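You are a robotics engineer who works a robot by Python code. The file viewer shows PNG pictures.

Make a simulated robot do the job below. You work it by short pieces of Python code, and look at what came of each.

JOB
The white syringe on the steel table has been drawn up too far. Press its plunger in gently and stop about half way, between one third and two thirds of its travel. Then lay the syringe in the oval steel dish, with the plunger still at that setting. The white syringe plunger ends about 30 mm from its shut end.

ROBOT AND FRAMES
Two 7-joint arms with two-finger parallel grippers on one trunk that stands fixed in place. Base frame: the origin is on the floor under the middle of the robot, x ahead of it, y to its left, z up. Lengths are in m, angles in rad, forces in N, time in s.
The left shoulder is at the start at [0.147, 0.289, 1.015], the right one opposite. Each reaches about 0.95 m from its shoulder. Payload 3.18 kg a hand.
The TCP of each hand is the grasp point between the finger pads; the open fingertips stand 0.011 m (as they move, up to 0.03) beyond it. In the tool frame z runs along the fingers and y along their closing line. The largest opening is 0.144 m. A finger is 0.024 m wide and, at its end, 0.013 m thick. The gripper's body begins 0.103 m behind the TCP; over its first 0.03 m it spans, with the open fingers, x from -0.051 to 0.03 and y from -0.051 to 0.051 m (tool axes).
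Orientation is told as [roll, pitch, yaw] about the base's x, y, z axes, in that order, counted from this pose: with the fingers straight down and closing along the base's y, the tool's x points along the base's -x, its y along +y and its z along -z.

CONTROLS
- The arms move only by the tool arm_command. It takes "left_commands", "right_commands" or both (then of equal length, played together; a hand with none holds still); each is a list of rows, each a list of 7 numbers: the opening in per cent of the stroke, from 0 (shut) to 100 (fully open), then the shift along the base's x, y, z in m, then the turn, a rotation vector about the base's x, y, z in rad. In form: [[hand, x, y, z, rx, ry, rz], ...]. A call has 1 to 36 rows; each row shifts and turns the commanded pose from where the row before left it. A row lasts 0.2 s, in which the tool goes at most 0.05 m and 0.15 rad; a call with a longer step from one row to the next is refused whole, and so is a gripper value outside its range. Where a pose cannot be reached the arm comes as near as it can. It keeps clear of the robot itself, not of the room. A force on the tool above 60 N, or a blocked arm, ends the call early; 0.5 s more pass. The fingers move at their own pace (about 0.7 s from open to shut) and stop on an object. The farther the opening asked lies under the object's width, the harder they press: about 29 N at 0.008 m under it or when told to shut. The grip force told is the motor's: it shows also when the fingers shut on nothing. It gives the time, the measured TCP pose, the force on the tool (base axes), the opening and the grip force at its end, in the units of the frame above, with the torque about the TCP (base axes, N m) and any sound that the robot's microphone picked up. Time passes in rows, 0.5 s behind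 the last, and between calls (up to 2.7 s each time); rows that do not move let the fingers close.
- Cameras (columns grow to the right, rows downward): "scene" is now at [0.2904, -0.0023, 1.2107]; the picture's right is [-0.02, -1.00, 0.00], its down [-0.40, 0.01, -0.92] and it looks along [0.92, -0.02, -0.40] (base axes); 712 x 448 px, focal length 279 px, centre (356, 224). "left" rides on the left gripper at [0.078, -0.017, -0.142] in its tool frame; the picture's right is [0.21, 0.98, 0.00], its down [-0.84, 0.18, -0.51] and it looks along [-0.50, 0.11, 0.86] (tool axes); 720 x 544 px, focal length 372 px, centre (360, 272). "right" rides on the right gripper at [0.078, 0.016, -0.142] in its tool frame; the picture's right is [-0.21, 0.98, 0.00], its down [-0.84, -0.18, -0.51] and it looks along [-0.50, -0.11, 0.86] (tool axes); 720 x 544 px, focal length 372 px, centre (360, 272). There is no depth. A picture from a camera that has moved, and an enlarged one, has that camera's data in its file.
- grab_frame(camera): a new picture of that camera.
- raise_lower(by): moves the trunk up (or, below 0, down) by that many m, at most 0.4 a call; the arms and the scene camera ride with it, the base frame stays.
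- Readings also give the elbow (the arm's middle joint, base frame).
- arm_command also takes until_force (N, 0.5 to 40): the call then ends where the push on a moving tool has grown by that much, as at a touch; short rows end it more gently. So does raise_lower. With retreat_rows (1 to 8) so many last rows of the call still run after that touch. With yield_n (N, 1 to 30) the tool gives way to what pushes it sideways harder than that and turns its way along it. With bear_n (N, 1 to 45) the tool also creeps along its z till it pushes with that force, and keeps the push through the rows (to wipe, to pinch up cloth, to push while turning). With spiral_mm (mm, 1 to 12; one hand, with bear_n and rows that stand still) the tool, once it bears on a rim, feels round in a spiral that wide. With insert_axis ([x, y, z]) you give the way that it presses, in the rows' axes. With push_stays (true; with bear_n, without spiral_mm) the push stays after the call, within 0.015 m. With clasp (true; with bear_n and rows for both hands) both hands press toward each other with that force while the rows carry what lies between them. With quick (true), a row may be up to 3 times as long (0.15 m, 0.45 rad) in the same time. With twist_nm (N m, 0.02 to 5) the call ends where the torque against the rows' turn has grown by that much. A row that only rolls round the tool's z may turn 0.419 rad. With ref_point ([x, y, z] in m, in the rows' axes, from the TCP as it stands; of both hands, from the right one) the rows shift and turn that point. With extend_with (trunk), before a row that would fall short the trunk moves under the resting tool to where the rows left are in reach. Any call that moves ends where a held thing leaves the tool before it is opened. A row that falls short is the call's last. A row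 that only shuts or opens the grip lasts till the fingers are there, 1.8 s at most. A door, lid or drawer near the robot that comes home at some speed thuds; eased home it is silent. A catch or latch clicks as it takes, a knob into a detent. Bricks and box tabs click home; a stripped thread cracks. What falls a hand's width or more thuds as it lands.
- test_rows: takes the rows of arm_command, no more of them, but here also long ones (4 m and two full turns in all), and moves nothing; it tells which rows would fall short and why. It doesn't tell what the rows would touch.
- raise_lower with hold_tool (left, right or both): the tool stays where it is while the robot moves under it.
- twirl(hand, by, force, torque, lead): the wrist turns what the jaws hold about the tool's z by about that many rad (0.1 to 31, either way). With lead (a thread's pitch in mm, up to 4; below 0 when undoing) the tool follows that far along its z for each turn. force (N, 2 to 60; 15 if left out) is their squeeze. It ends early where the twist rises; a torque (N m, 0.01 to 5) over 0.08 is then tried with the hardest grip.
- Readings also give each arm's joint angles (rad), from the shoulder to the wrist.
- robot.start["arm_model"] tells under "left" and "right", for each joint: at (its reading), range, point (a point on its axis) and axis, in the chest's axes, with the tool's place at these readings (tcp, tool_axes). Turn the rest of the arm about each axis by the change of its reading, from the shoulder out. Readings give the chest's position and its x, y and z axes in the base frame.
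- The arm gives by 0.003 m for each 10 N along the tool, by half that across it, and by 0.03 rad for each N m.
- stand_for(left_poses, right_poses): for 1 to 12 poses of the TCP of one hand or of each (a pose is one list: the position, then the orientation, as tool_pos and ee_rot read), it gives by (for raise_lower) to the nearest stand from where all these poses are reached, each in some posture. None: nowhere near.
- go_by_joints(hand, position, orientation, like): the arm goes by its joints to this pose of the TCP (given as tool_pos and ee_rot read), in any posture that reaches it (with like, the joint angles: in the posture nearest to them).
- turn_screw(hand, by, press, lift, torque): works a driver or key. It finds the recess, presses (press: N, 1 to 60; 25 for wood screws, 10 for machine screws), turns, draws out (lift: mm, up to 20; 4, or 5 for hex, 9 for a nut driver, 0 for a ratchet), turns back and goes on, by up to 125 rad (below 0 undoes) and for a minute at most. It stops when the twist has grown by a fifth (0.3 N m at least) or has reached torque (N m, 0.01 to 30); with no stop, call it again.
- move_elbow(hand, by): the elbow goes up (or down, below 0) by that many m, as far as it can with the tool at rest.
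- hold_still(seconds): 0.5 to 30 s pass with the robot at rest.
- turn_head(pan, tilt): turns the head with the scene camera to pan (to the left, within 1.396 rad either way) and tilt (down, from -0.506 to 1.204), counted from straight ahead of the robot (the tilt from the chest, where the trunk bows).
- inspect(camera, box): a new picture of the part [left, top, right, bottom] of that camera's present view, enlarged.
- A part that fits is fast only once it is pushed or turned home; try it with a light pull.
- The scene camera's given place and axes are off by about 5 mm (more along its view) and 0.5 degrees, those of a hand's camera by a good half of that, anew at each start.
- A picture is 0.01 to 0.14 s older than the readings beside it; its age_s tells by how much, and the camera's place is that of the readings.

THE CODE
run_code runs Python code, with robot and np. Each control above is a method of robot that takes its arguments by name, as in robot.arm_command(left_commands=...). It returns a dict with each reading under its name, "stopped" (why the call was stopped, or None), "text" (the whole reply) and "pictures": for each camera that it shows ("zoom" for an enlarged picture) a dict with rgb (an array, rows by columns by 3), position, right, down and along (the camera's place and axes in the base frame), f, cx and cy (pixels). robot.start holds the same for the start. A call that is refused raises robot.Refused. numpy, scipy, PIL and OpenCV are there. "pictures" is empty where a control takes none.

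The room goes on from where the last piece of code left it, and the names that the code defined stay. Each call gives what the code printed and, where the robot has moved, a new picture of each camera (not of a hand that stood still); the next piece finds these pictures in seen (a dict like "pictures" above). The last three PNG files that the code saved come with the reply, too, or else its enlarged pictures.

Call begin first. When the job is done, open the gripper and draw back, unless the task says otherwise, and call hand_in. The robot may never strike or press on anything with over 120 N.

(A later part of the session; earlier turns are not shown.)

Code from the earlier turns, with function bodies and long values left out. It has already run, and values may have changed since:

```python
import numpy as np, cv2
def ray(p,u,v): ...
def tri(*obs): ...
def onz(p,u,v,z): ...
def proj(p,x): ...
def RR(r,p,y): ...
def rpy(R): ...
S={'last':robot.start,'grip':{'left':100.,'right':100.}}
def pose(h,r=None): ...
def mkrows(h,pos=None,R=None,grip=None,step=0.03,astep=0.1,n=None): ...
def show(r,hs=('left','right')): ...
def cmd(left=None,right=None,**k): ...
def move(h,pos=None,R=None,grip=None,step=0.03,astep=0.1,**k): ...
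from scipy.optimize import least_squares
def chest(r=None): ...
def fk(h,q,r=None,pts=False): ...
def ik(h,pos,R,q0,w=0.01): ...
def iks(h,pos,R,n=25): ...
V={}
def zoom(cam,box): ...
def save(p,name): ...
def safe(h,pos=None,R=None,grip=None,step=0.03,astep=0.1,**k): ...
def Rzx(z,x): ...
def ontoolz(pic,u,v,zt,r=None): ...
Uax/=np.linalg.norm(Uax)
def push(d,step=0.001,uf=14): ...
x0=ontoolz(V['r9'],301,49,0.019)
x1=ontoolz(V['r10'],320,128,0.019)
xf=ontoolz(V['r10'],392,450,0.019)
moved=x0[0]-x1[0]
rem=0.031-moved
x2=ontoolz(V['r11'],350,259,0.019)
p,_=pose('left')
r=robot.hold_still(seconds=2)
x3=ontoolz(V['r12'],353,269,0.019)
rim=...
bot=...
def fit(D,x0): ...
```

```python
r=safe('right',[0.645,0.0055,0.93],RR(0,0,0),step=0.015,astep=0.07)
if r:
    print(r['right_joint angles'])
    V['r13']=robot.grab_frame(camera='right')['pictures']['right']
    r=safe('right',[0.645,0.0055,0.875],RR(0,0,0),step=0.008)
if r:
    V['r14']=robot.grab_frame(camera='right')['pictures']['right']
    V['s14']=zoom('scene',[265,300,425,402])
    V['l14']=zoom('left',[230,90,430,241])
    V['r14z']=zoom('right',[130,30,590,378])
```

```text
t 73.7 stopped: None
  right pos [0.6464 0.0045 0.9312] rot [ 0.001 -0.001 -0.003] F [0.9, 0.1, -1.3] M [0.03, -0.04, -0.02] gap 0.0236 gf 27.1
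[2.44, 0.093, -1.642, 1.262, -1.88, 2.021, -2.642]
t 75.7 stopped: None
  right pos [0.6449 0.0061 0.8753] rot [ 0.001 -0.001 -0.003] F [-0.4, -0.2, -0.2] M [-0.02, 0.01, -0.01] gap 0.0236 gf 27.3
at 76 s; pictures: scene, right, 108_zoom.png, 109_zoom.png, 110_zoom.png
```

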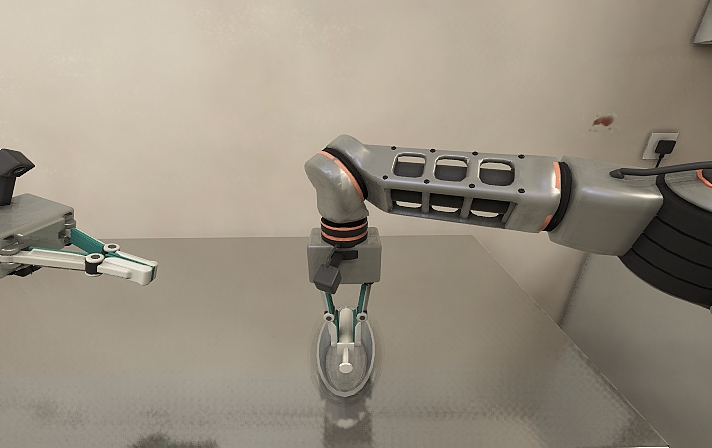

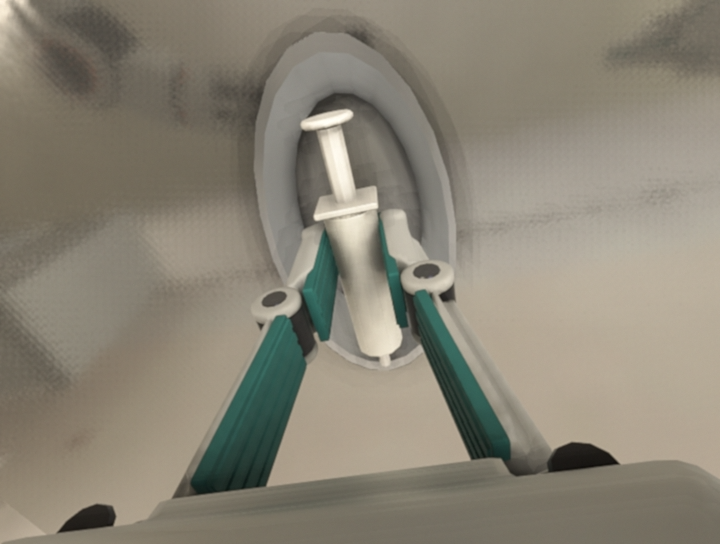

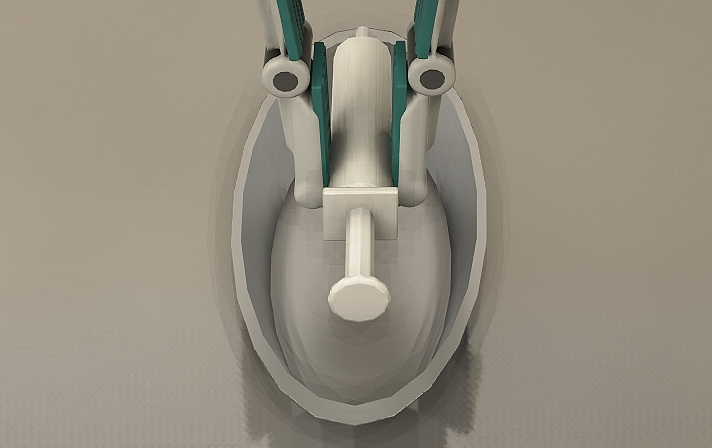

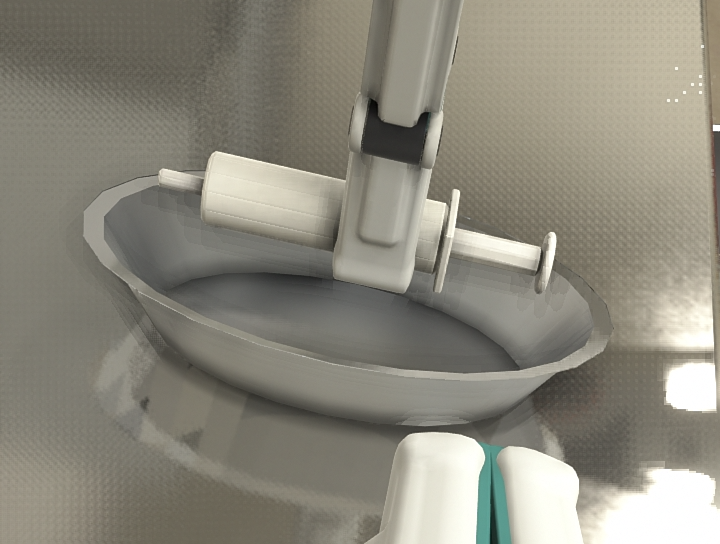

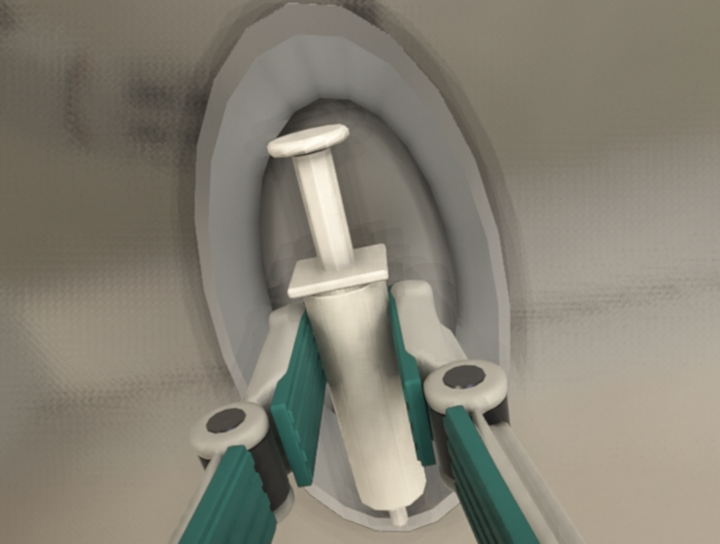

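```python
def ony(p,u,v,y):
    o,d=ray(p,u,v);return o+d*(y-o[1])/d[1]
for n,uv in dict(rimfar=(83,222),rimfar_in=(103,225),rimnear=(611,330),rimnear_in=(590,326),noz=(159,177),plate=(550,264)).items():
    print(n,ony(V['l14'],*uv,0.0055))
z_=V['r14z']
print('floor near end',onz(z_,327,98,0.803),'rim near outer',onz(z_,303,3,0.8356),'rim near inner',onz(z_,311,35,0.8356),'rim far outer',onz(z_,403,531,0.8356))
print('plate',onz(z_,309,140,0.8563),'noz',onz(z_,400,520,0.857))
print('floor sides',onz(z_,260,230,0.803),onz(z_,455,260,0.803))
```

```text
rimfar [0.744  0.0055 0.8322]
rimfar_in [0.7372 0.0055 0.8328]
rimnear [0.5579 0.0055 0.8349]
rimnear_in [0.5655 0.0055 0.8347]
noz [0.7184 0.0055 0.8566]
plate [0.5857 0.0055 0.8565]
floor near end [0.5824 0.0109 0.803 ] rim near outer [0.5567 0.0123 0.8356] rim near inner [0.5642 0.0125 0.8356] rim far outer [0.7511 0.0046 0.8356]
plate [0.5871 0.0075 0.8563] noz [0.7236 0.0069 0.857 ]
floor sides [ 0.6204 -0.0242  0.803 ] [0.6474 0.0454 0.803 ]
at 76 s; pictures: none, as the robot has not moved
```

```python
r=safe('right',[0.646,0.0068,0.846],RR(0,0,0),step=0.003,until_force=2.5)
if r and not r['stopped']:
    V['r15z']=zoom('right',[130,0,590,348])
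    r=safe('right',[0.646,0.0068,0.830],RR(0,0,0),step=0.0007,until_force=2)
r=robot.hold_still(seconds=0.8);S['last']=r;show(r,['right'])
V['s16']=zoom('scene',[265,300,425,402])
V['l16']=zoom('left',[230,90,430,241])
V['r16z']=zoom('right',[130,0,590,348])
```

```text
t 78.1 stopped: None
  right pos [0.6445 0.009  0.8465] rot [ 0.002 -0.001  0.005] F [-0.6, 0.9, 0.0] M [0.0, -0.03, 0.03] gap 0.0236 gf 26.9
t 82.1 stopped: stopped in row 17 (right hand): the force on the tool changed by as much as was asked; the commanded pose now lies on the row's line, as far along as the tool got
  right pos [0.6462 0.0058 0.8354] rot [0.002 0.001 0.005] F [0.6, -0.9, 0.2] M [-0.03, 0.03, -0.01] gap 0.0236 gf 27.6
t 82.9 stopped: None
  right pos [0.6461 0.0058 0.8354] rot [0.002 0.001 0.005] F [0.0, 0.2, -0.8] M [-0.01, 0.02, 0.0] gap 0.0236 gf 27.0
at 83 s; pictures: scene, right, 118_zoom.png, 119_zoom.png, 120_zoom.png
```

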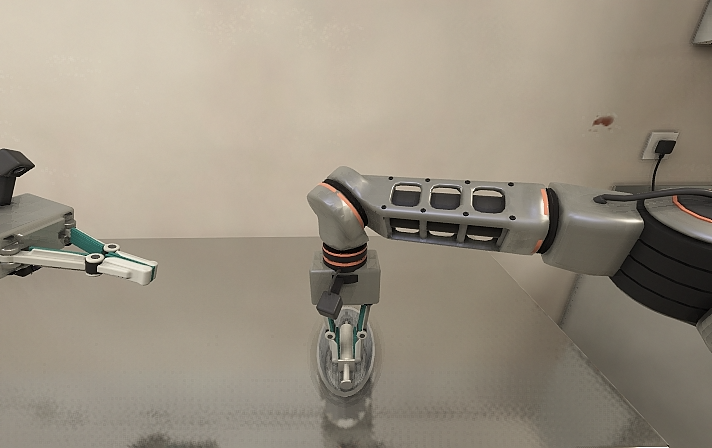

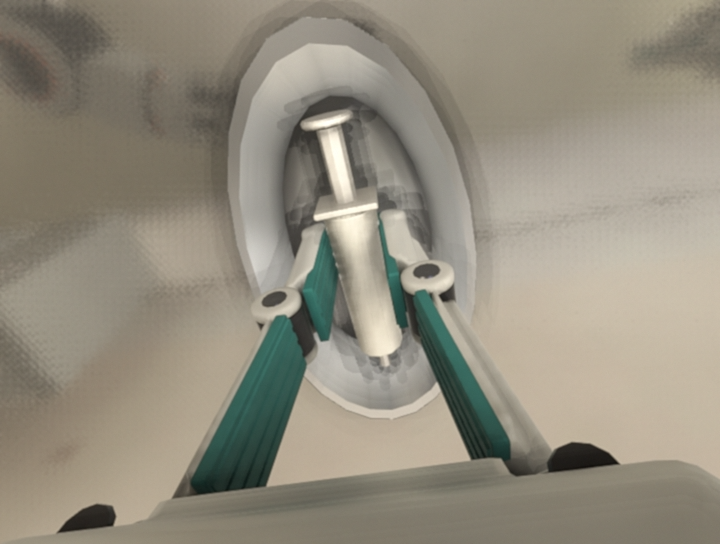

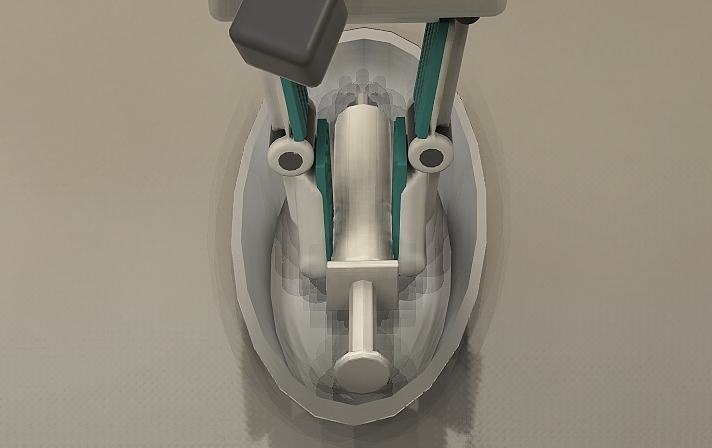

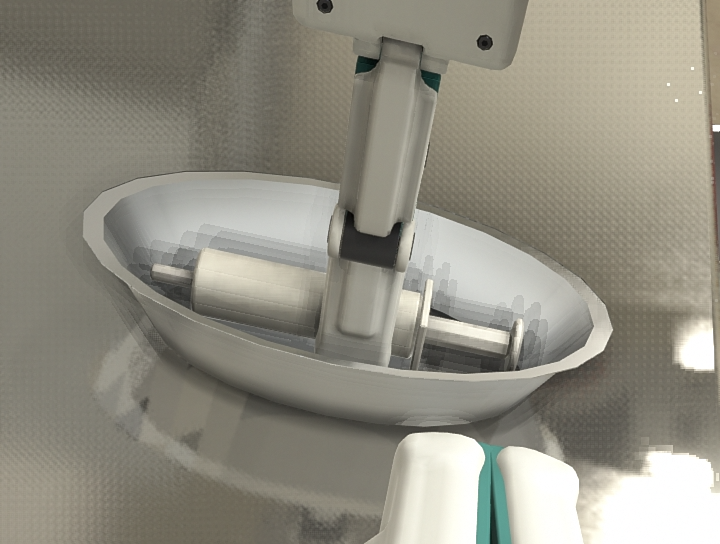

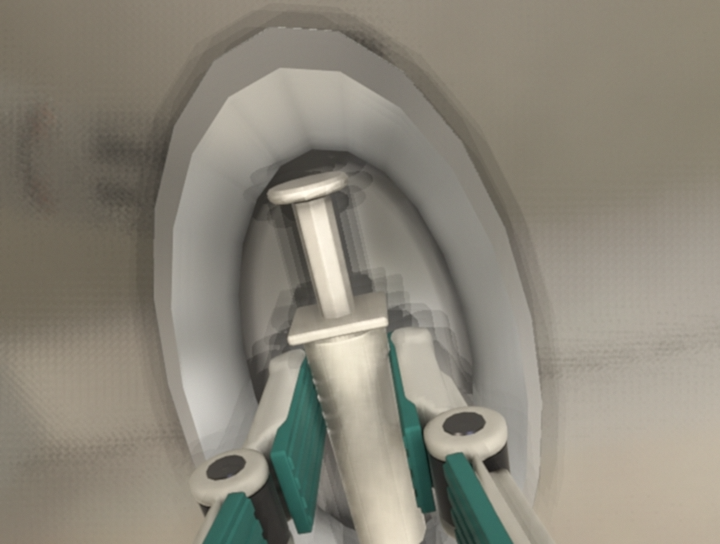

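```python
r=cmd(right=[[g,0,0,0,0,0,0] for g in (13,16,19,22,25,25,25)])
V['s17']=zoom('scene',[265,300,425,402])
p,_=pose('right')
if r['right_finger_gap']>0.032:
    r=safe('right',p+[0,0,0.045],None,step=0.004,until_force=4)
    if not r['stopped']:
        r=safe('right',p+[0,0,0.085],None,step=0.01)
V['s18']=zoom('scene',[265,300,425,402])
V['r18']=robot.grab_frame(camera='right')['pictures']['right']
V['l18']=zoom('left',[230,90,430,241])
```

```text
t 84.8 stopped: None
  right pos [0.6461 0.0057 0.8355] rot [0.002 0.001 0.005] F [0.3, -0.5, 0.1] M [-0.01, 0.04, -0.01] gap 0.0366 gf 0.0
t 87.8 stopped: None
  right pos [0.6475 0.0062 0.8804] rot [0.002 0.001 0.005] F [-0.5, 0.6, 0.2] M [0.0, 0.01, 0.01] gap 0.0366 gf 0.1
t 89.3 stopped: None
  right pos [0.6446 0.0052 0.9209] rot [0.002 0.001 0.005] F [-0.2, 0.1, -0.5] M [-0.05, 0.03, 0.03] gap 0.0366 gf 0.0
at 89 s; pictures: scene, right, 123_zoom.png, 128_zoom.png, 130_zoom.png
```

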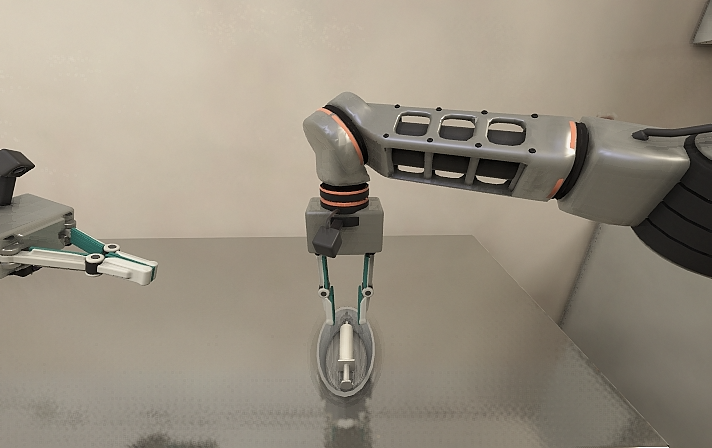

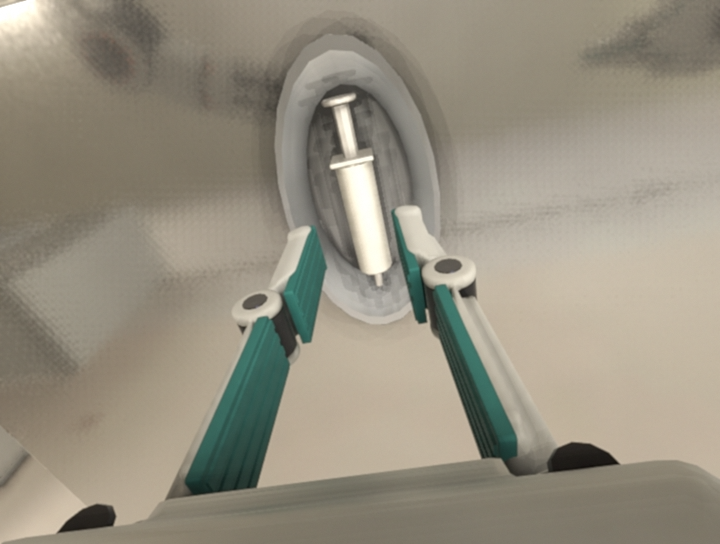

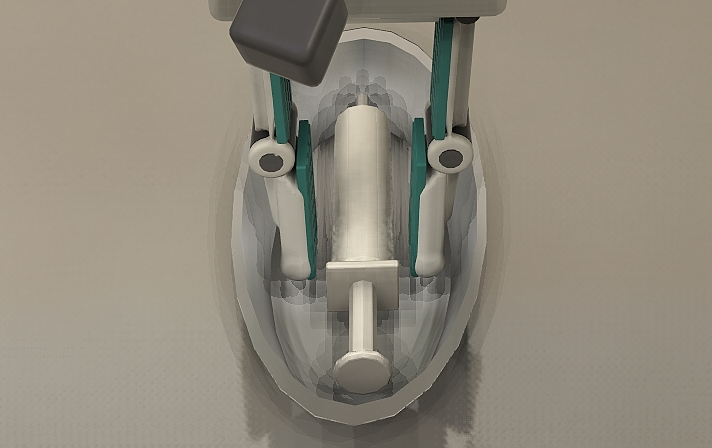

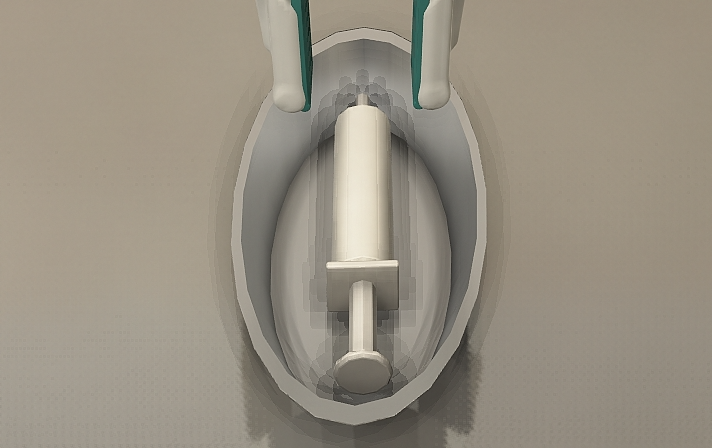

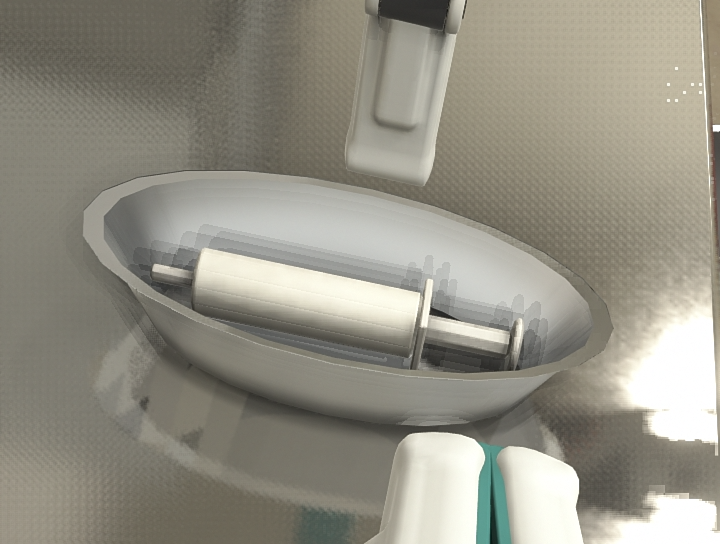

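```python
for n,uv in dict(noz=(152,271),bf=(197,279),flB=(426,330),plF=(512,345),plB=(520,346)).items():
    print(n,ony(V['l18'],*uv,0.0055))
r=safe('right',[0.60,-0.08,1.0],RR(0,0,-0.2),grip=100,step=0.015)
r=safe('right',[0.50,-0.24,1.04],RR(0,0,-0.2),step=0.025)
p,_=pose('left')
r=safe('left',p+[-0.03,0.03,0.03],None,grip=100,step=0.012)
r=robot.hold_still(seconds=3);S['last']=r;show(r)
V['s19']=zoom('scene',[265,300,425,402])
lp=robot.grab_frame(camera='left')['pictures']['left'];c=proj(lp,[0.65,0.005,0.82])
V['l19']=zoom('left',[c[0]-90,c[1]-68,c[0]+90,c[1]+68])
print('scene change vs. release',np.abs(V['s19']['rgb'].astype(float)-V['s18']['rgb'])[250:400,320:410].mean())
```

```text
noz [0.7203 0.0055 0.8177]
bf [0.7045 0.0055 0.8184]
flB [0.6219 0.0055 0.8175]
plF [0.5904 0.0055 0.8191]
plB [0.5875 0.0055 0.8194]
t 91.6 stopped: None
  right pos [ 0.5995 -0.0809  0.9994] rot [ 0.004  0.005 -0.2  ] F [0.0, 0.2, 0.1] M [-0.03, 0.02, 0.01] gap 0.1438 gf 0.0
t 93.9 stopped: None
  right pos [ 0.4999 -0.2375  1.0402] rot [ 0.    -0.003 -0.199] F [-0.4, -0.3, 0.0] M [0.0, -0.01, -0.02] gap 0.1438 gf 0.1
t 95.5 stopped: None
  left pos [0.5902 0.3175 1.0387] rot [0.004 1.175 1.581] F [0.0, -0.5, -0.3] M [-0.02, -0.02, 0.0] gap 0.1438 gf 0.0
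t 98.5 stopped: None
  left pos [0.5901 0.3174 1.0384] rot [0.006 1.175 1.582] F [0.1, -0.2, 0.5] M [0.01, -0.01, 0.02] gap 0.1438 gf 0.0
  right pos [ 0.4999 -0.2376  1.0403] rot [-0.002 -0.001 -0.201] F [-0.2, -0.7, -0.2] M [0.01, 0.01, -0.02] gap 0.1438 gf 0.0
scene change vs. release 2.320320987654321
at 98 s; pictures: scene, right, left, 139_zoom.png, 141_zoom.png
```

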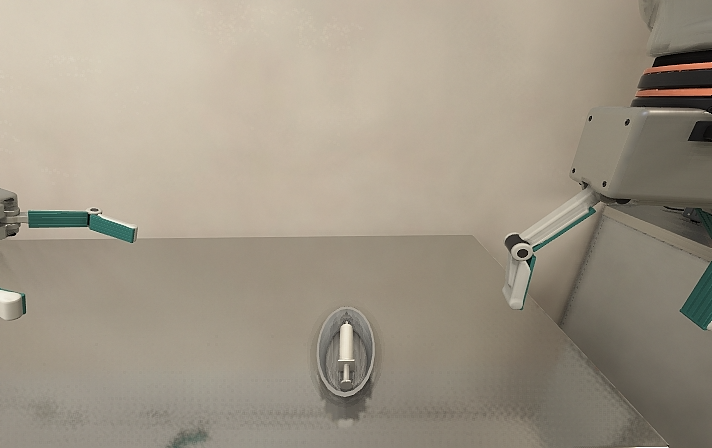

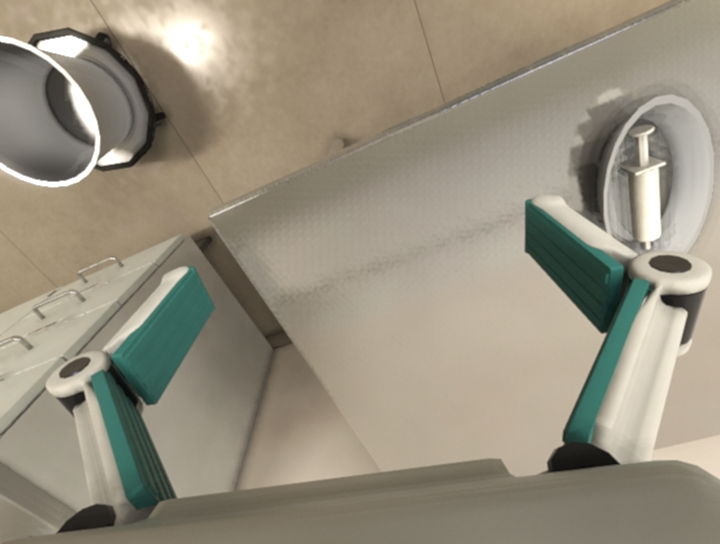

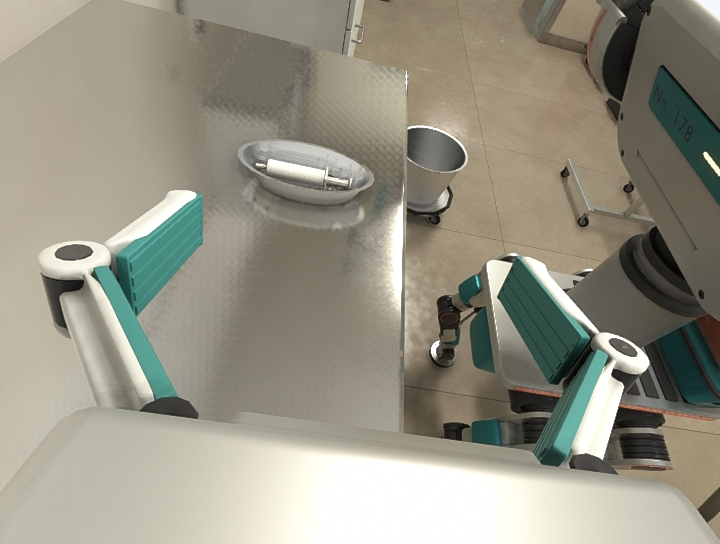

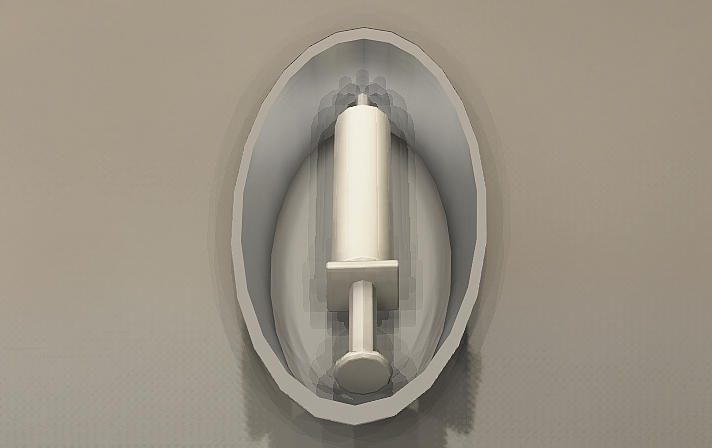

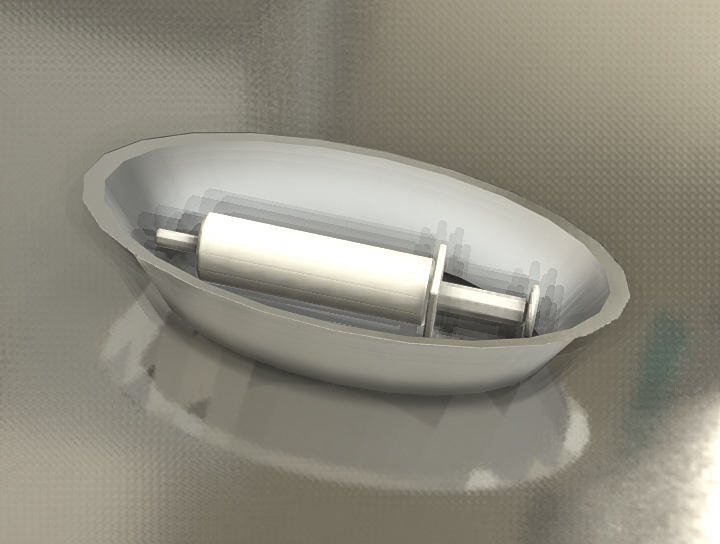

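Request:
hand_in()

```text
Handed in.
```

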